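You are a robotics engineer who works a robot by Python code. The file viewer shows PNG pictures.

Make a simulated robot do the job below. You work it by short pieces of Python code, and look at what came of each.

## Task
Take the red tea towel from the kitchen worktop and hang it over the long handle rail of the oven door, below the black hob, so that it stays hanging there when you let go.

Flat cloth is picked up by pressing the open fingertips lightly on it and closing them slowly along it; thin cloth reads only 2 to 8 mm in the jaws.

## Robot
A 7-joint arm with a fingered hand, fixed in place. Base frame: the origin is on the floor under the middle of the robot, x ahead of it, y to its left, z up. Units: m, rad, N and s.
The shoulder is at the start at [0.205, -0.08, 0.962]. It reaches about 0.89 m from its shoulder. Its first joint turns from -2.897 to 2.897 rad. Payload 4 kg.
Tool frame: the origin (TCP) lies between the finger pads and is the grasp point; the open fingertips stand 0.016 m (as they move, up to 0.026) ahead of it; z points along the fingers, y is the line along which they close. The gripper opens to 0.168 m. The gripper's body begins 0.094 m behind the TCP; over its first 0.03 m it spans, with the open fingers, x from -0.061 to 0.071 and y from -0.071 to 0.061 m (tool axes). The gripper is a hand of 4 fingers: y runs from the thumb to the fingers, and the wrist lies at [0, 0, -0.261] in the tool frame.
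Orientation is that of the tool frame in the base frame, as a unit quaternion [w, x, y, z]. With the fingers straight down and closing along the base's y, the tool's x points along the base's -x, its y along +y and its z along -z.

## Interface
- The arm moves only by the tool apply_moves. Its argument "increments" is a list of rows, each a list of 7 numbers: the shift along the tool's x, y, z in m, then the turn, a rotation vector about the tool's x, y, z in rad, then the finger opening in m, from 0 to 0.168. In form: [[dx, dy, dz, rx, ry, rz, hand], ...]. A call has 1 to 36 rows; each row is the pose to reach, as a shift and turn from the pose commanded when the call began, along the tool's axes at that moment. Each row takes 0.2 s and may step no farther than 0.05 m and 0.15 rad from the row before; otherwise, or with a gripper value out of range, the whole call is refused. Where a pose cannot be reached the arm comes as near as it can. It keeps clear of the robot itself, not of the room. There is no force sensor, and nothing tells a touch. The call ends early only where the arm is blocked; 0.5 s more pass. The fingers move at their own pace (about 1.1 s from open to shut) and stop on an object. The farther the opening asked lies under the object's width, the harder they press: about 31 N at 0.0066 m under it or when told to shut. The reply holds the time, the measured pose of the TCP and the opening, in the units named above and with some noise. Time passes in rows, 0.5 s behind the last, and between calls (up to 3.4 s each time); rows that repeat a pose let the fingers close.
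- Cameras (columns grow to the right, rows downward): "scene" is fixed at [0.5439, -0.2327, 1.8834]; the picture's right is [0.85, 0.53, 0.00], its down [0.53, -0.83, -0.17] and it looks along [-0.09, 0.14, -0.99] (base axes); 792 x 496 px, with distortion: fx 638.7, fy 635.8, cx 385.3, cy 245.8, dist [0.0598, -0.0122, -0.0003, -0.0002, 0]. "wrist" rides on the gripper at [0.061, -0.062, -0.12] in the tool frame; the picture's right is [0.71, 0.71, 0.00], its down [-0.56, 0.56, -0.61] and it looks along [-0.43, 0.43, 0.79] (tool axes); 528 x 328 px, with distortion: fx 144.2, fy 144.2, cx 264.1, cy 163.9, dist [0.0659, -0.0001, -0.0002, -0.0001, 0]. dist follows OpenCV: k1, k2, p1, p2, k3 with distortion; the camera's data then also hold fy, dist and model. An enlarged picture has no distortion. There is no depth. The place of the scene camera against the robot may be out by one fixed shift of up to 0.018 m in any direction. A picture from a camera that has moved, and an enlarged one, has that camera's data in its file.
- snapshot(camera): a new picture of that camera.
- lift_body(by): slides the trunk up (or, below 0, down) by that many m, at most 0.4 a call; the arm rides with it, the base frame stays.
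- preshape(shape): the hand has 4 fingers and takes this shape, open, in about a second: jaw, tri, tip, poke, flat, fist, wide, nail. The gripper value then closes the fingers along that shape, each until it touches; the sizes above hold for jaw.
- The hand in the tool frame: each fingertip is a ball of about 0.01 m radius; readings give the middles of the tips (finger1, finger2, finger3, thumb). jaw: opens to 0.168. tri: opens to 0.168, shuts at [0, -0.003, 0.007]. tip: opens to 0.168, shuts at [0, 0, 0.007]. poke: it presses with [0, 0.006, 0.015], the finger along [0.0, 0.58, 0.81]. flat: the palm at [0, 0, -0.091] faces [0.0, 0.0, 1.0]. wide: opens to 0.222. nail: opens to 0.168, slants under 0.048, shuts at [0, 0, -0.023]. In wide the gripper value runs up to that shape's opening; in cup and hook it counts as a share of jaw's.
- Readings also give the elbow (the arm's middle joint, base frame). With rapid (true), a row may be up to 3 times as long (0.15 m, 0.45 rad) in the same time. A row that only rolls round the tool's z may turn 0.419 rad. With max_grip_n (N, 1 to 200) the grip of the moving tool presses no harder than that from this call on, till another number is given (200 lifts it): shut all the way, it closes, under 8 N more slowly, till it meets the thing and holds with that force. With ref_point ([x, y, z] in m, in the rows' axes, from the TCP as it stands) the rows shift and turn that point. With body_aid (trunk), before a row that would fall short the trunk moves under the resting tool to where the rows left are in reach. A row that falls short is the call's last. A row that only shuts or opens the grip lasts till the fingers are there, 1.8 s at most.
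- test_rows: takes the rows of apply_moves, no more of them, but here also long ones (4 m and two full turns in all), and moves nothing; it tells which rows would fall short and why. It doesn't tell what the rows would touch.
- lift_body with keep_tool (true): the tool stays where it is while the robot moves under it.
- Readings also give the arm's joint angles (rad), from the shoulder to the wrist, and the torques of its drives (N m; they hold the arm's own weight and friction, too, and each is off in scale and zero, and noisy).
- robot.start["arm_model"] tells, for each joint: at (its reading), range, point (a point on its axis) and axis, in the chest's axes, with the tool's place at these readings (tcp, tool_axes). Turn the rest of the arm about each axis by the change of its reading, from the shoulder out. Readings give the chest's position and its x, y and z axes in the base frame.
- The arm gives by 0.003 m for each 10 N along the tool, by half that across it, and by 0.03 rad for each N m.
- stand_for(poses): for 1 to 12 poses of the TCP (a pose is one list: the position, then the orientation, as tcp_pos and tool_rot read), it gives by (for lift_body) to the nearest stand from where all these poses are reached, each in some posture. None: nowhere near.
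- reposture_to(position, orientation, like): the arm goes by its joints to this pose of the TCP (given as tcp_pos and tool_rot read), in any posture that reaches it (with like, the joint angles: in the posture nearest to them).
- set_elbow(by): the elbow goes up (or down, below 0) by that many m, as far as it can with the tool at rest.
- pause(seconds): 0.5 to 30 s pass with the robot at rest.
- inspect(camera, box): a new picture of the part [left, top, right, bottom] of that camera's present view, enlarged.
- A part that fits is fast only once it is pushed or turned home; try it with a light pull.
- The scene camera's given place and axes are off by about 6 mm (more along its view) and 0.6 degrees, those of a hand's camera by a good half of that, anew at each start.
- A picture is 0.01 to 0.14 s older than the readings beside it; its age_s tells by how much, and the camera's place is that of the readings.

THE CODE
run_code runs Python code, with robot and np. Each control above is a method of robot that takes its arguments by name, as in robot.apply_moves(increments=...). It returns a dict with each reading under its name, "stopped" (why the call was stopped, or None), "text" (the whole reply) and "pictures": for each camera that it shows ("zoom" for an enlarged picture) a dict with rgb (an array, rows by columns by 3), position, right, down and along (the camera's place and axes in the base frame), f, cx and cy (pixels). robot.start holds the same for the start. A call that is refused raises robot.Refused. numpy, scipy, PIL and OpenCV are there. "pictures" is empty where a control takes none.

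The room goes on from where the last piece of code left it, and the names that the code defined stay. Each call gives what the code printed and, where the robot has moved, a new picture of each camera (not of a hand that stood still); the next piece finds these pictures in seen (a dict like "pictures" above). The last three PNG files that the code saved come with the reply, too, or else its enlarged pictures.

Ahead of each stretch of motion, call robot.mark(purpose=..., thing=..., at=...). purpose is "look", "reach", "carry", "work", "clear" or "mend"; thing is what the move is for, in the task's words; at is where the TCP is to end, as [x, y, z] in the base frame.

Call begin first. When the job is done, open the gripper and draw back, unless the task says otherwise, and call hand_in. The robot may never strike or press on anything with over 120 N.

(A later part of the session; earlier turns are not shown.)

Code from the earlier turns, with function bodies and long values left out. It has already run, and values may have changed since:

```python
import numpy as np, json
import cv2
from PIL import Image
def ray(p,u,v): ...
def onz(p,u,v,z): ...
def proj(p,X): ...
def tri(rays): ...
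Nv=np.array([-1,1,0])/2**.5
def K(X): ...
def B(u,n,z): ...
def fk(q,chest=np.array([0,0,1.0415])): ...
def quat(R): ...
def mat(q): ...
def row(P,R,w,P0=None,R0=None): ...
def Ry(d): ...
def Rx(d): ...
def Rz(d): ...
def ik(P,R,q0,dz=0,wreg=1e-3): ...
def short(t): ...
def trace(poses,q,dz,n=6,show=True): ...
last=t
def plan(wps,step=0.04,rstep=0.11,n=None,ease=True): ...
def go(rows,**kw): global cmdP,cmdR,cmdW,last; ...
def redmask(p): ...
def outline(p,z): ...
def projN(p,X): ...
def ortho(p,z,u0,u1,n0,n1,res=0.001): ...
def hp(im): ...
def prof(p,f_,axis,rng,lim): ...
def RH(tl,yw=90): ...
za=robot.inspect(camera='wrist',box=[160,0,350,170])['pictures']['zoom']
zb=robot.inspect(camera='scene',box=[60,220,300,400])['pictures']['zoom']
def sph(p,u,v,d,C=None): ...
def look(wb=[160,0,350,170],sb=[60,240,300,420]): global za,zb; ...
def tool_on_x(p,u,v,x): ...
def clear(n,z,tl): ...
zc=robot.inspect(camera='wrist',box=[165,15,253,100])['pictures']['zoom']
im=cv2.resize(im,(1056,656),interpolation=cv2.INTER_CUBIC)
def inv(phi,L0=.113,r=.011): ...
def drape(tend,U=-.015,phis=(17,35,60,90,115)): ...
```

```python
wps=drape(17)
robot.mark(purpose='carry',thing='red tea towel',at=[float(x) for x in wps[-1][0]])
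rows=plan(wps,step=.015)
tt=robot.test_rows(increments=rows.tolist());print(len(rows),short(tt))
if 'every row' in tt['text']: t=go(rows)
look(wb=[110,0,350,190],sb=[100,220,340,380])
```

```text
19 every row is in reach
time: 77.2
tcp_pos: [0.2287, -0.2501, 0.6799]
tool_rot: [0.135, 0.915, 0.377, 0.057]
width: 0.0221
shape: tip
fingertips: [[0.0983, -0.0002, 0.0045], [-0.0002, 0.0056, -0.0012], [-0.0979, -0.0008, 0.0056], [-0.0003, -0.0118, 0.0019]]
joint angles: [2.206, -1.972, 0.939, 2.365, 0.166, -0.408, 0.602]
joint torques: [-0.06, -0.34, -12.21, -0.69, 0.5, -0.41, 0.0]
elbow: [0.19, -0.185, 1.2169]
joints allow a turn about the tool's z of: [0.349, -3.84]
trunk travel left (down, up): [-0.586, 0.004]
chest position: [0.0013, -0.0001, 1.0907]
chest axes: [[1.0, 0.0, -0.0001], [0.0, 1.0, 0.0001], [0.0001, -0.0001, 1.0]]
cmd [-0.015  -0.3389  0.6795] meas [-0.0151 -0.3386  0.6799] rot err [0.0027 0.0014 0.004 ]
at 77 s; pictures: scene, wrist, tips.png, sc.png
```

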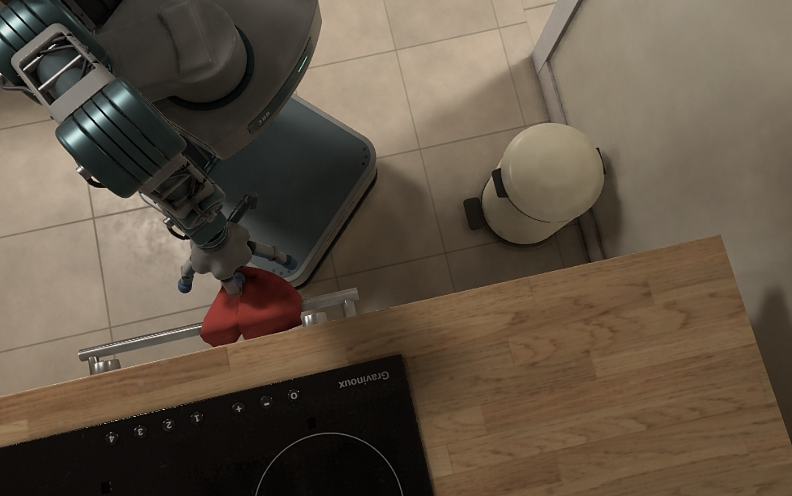

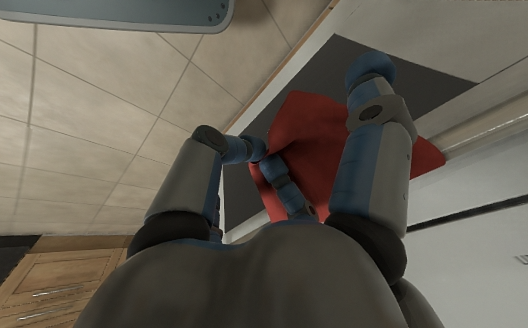

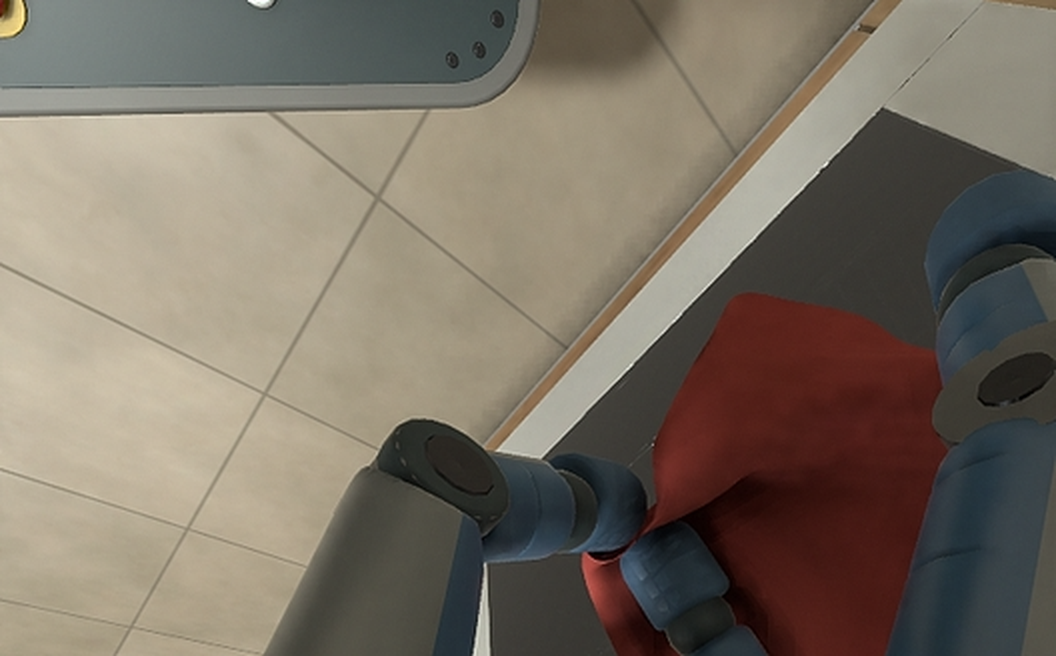

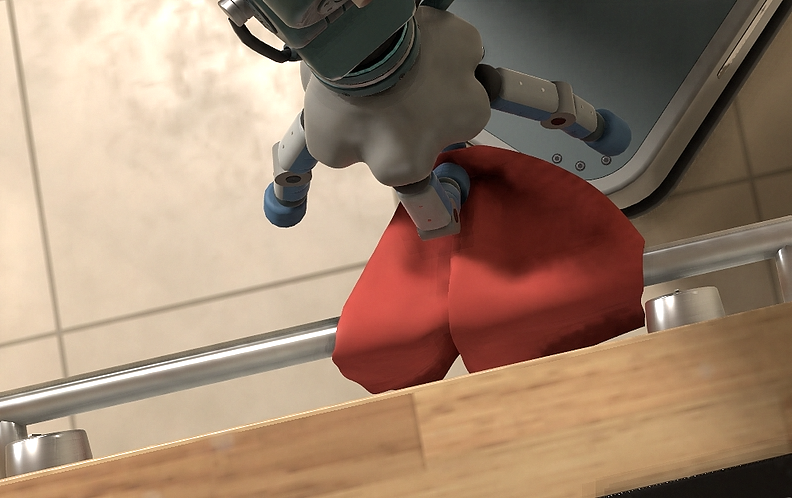

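```python
T=np.array(last['tcp_pos'])
zc=robot.inspect(camera='wrist',box=[220,60,470,250])['pictures']['zoom']
im=np.clip(zc['rgb']*1.8,0,255).astype(np.uint8);im=cv2.resize(im,(1056,656),interpolation=cv2.INTER_CUBIC)
Image.fromarray(im).save('tips.png')
print(K(zc['position']))
for uv in ((335,340),(360,385),(643,250),(643,320),(450,300)): print(uv,K(onz(zb,*uv,.72)))
def onN(p,u,v,n):
    o,d=ray(p,u,v);return K(o+d*(n-o@Nv)/(d@Nv))
for uv in ((735,295),(860,318),(930,348),(655,440)): print(uv,[onN(za,uv[0]/2,uv[1]/2,n) for n in (-.38,-.42,-.46)])
```

```text
[ 0.0454 -0.2459  0.7775]
(335, 340) [-0.0923 -0.4289  0.72  ]
(360, 385) [-0.0826 -0.4577  0.72  ]
(643, 250) [ 0.093 -0.417  0.72 ]
(643, 320) [ 0.0849 -0.457   0.72  ]
(450, 300) [-0.0228 -0.4209  0.72  ]
(735, 295) [array([ 0.039 , -0.38  ,  0.5574]), array([ 0.0371, -0.42  ,  0.4917]), array([ 0.0352, -0.46  ,  0.4261])]
(860, 318) [array([ 0.0652, -0.38  ,  0.6221]), array([ 0.0712, -0.42  ,  0.5757]), array([ 0.0771, -0.46  ,  0.5293])]
(930, 348) [array([ 0.0721, -0.38  ,  0.6522]), array([ 0.0801, -0.42  ,  0.6148]), array([ 0.088 , -0.46  ,  0.5774])]
(655, 440) [array([-0.0206, -0.38  ,  0.5949]), array([-0.0403, -0.42  ,  0.5404]), array([-0.0599, -0.46  ,  0.4859])]
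at 77 s; pictures: tips.png
```

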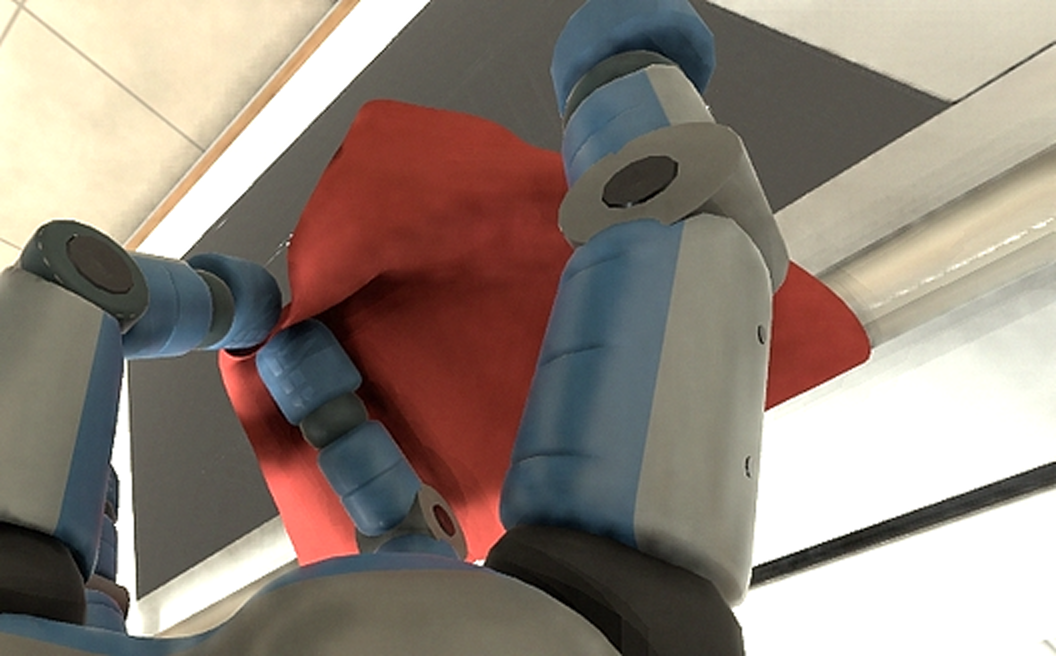

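```python
rel=[row(B(-.015,-.332,.679),RH(17),.04),row(B(-.015,-.322,.679),RH(16),.06),row(B(-.015,-.315,.681),RH(15),.075),row(B(-.015,-.312,.685),RH(14),.075)]
opts={'a':[(-.005,-.305,.73,6),(.06,-.32,.79,4),(.17,-.335,.85,6)],
      'b':[(0.0,-.305,.72,8),(.08,-.315,.76,6),(.2,-.32,.80,8)],
      'c':[(-.015,-.305,.73,5),(.02,-.325,.80,2),(.12,-.35,.90,5)]}
for k,ret in opts.items():
    rows=rel+[row(B(u,n_,z_),RH(tl),.075) for u,n_,z_,tl in ret]
    print(k,short(robot.test_rows(increments=rows)))
```

```text
a every row is in reach
b every row is in reach
c every row is in reach
at 77 s; pictures: scene, wrist
```

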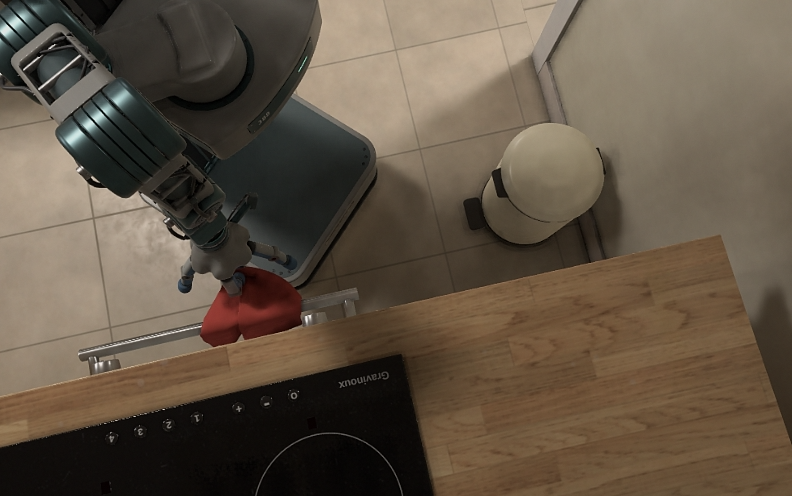

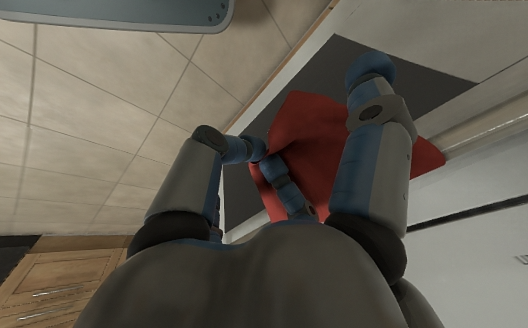

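```python
robot.mark(purpose='clear',thing='red tea towel',at=[float(x) for x in B(.2,-.32,.80)])
t=go([[0,0,0,0,0,0,.042]]+rel[0:1]*0+[row(B(-.015,-.332,.679),RH(17),.055),row(B(-.015,-.322,.679),RH(16),.068),row(B(-.015,-.315,.681),RH(15),.078),row(B(-.015,-.312,.685),RH(14),.085)])
look(wb=[200,60,470,260],sb=[100,220,340,380])
```

```text
time: 79.6
tcp_pos: [0.2082, -0.2309, 0.6855]
tool_rot: [0.113, 0.917, 0.379, 0.047]
width: 0.0833
shape: tip
fingertips: [[0.1238, -0.0006, -0.013], [0.0001, 0.0519, 0.007], [-0.1241, -0.0008, -0.012], [0.0, -0.0518, 0.0072]]
joint angles: [2.204, -2.007, 0.899, 2.433, 0.147, -0.391, 0.634]
joint torques: [-0.43, 0.33, -12.14, 0.23, 0.29, -0.16, -0.07]
elbow: [0.1858, -0.177, 1.2299]
joints allow a turn about the tool's z of: [0.524, -3.665]
trunk travel left (down, up): [-0.575, 0.015]
chest position: [0.0011, -0.0002, 1.0907]
chest axes: [[1.0, 0.0, 0.0001], [0.0, 1.0, 0.0002], [-0.0001, -0.0002, 1.0]]
cmd [-0.015 -0.312  0.685] meas [-0.0161 -0.3105  0.6855] rot err [-0.0011  0.0002  0.0016]
at 80 s; pictures: scene, wrist, tips.png, sc.png
```

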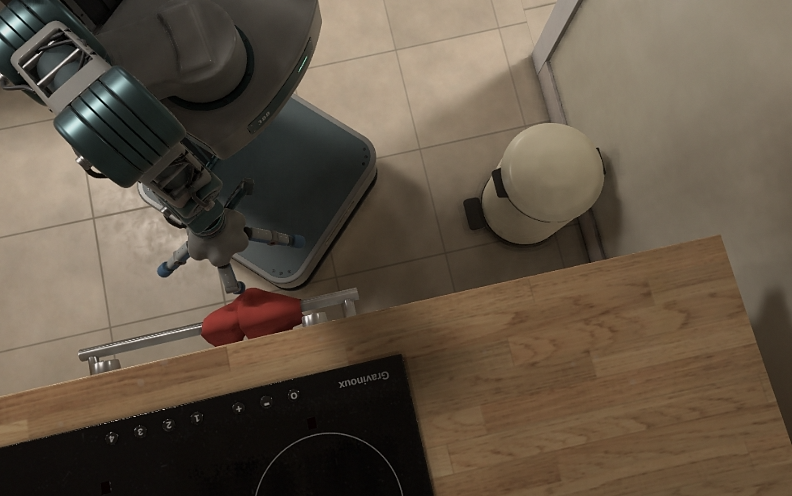

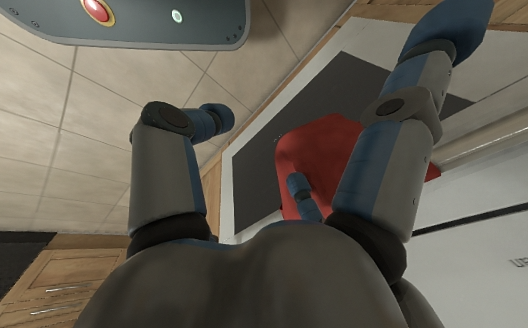

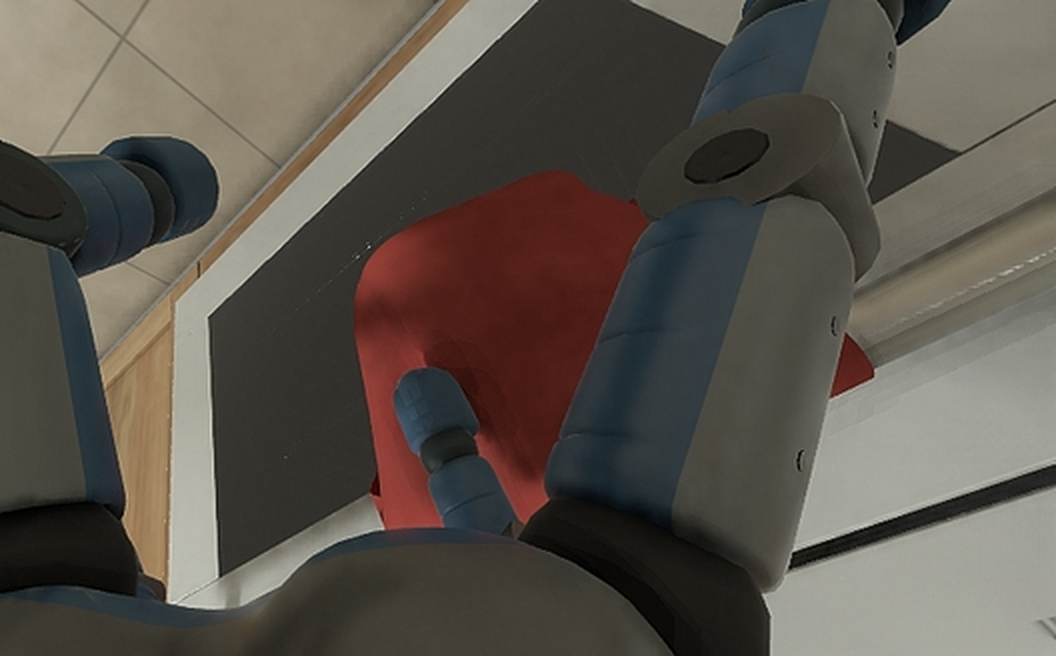

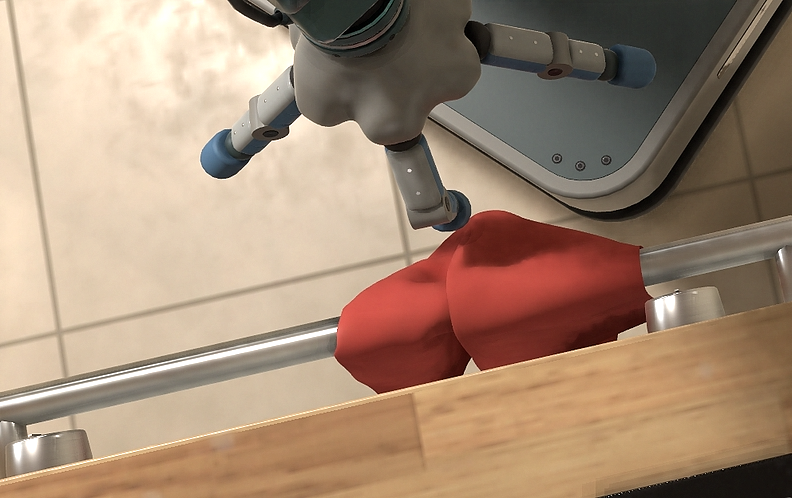

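```python
robot.mark(purpose='clear',thing='red tea towel',at=[float(x) for x in B(.25,-.31,.84)])
rows=plan([(B(-.005,-.303,.725),RH(7),.085),(B(.09,-.313,.78),RH(6),.09),(B(.25,-.31,.84),RH(8),.13)],step=.03)
tt=robot.test_rows(increments=rows.tolist());print(len(rows),short(tt))
if 'every row' in tt['text']: t=go(rows)
look(wb=[150,60,330,230],sb=[100,240,380,400])
```

```text
13 every row is in reach
time: 82.9
tcp_pos: [0.3972, -0.041, 0.84]
tool_rot: [0.063, 0.923, 0.379, 0.024]
width: 0.1318
shape: tip
fingertips: [[0.1238, -0.0006, -0.013], [-0.0009, 0.0733, 0.0064], [-0.1241, -0.0008, -0.012], [0.0002, -0.0739, 0.0074]]
joint angles: [1.58, -2.058, 0.469, 2.044, 0.155, 0.586, 1.182]
joint torques: [0.68, -0.06, -13.08, -5.42, 0.29, -0.14, -0.07]
elbow: [0.1927, -0.0956, 1.3083]
joints allow a turn about the tool's z of: [1.92, -4.189]
trunk travel left (down, up): [-0.575, 0.015]
chest position: [0.0012, 0.0001, 1.0912]
chest axes: [[1.0, 0.0, 0.0], [0.0, 1.0, -0.0001], [0.0, 0.0001, 1.0]]
cmd [ 0.25 -0.31  0.84] meas [ 0.2519 -0.3099  0.84  ] rot err [ 0.0048 -0.0043  0.0058]
at 83 s; pictures: scene, wrist, tips.png, sc.png
```

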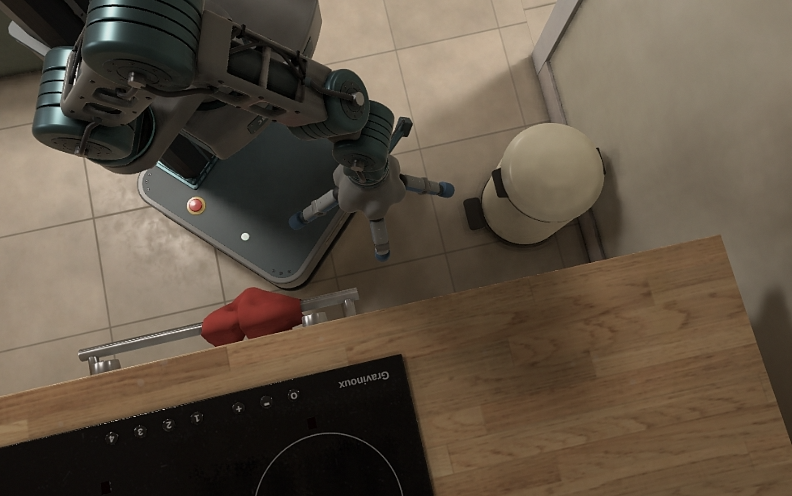

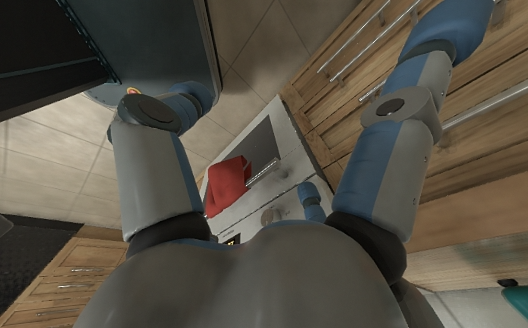

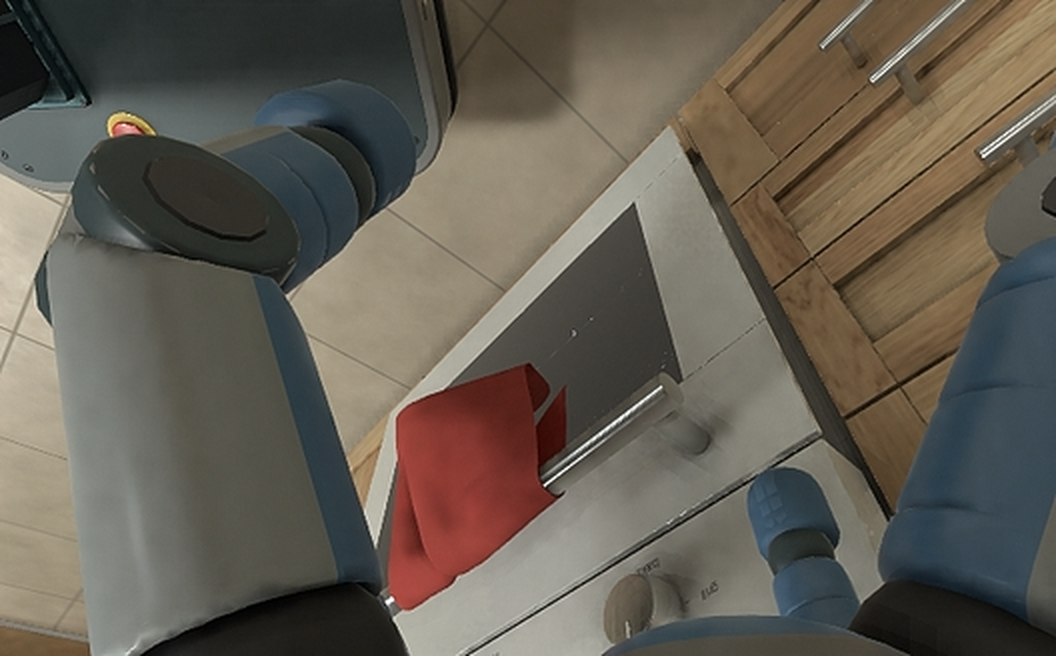

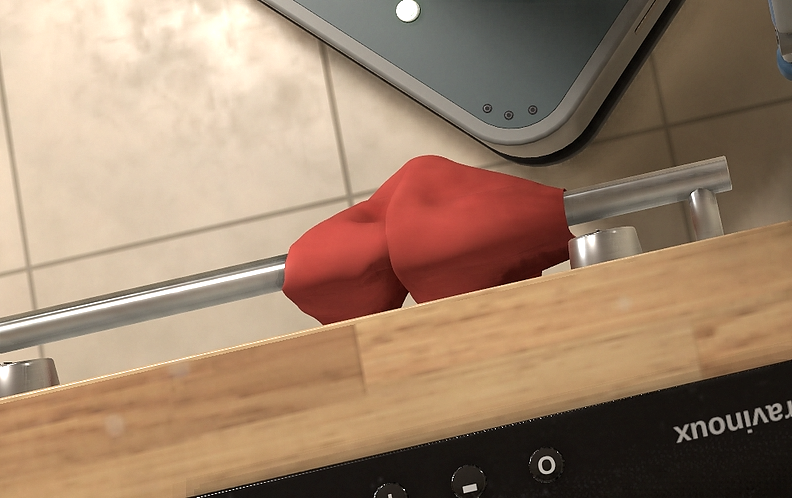

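```python
A1=robot.inspect(camera='wrist',box=[190,140,278,228])['pictures']['zoom']
B1=robot.inspect(camera='scene',box=[185,275,317,357])['pictures']['zoom']
t=robot.pause(seconds=5)
A2=robot.inspect(camera='wrist',box=[190,140,278,228])['pictures']['zoom']
B2=robot.inspect(camera='scene',box=[185,275,317,357])['pictures']['zoom']
for p,q in ((A1,A2),(B1,B2)):
    m1,m2=redmask(p),redmask(q);print(m1.sum(),m2.sum(),(m1^m2).sum(),np.argwhere(m1).mean(0),np.argwhere(m2).mean(0))
Image.fromarray(np.clip(np.hstack([A1['rgb'],A2['rgb']])*1.5,0,255).astype(np.uint8)).save('tips.png')
print('inner corner',onN(za,566/2,386/2,-.46),'outer corner',onN(za,528/2,364/2,-.41))
```

```text
25859 25931 216 [164.6368 233.8058] [165.0057 233.451 ]
135530 135549 437 [253.6184 395.2986] [253.6389 395.3268]
inner corner [ 0.0712 -0.46    0.5853] outer corner [ 0.0826 -0.41    0.605 ]
at 88 s; pictures: scene, wrist, tips.png
```

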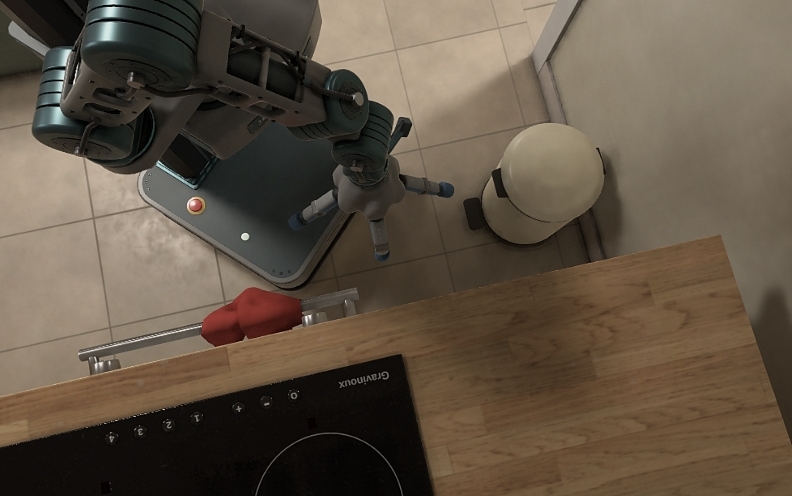

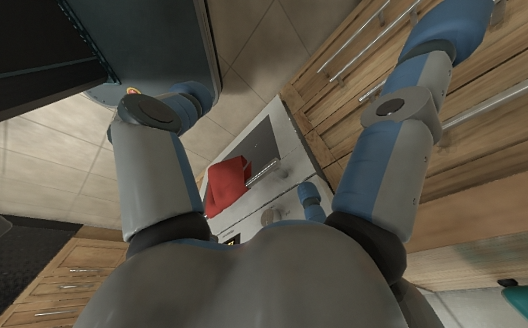

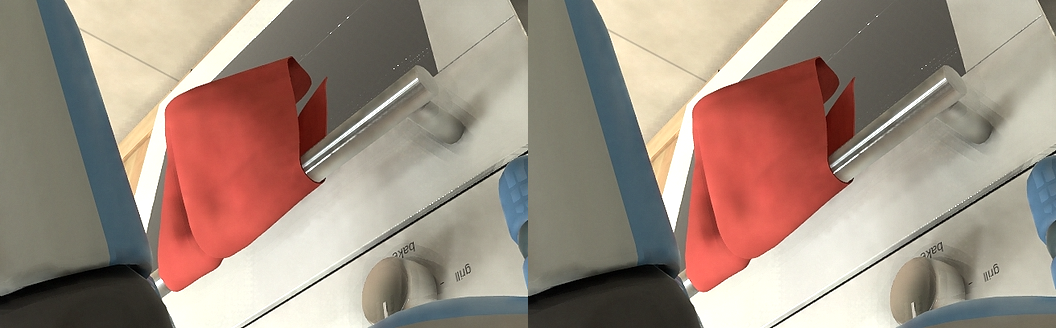

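Request:
hand_in()

```text
Handed in.
```

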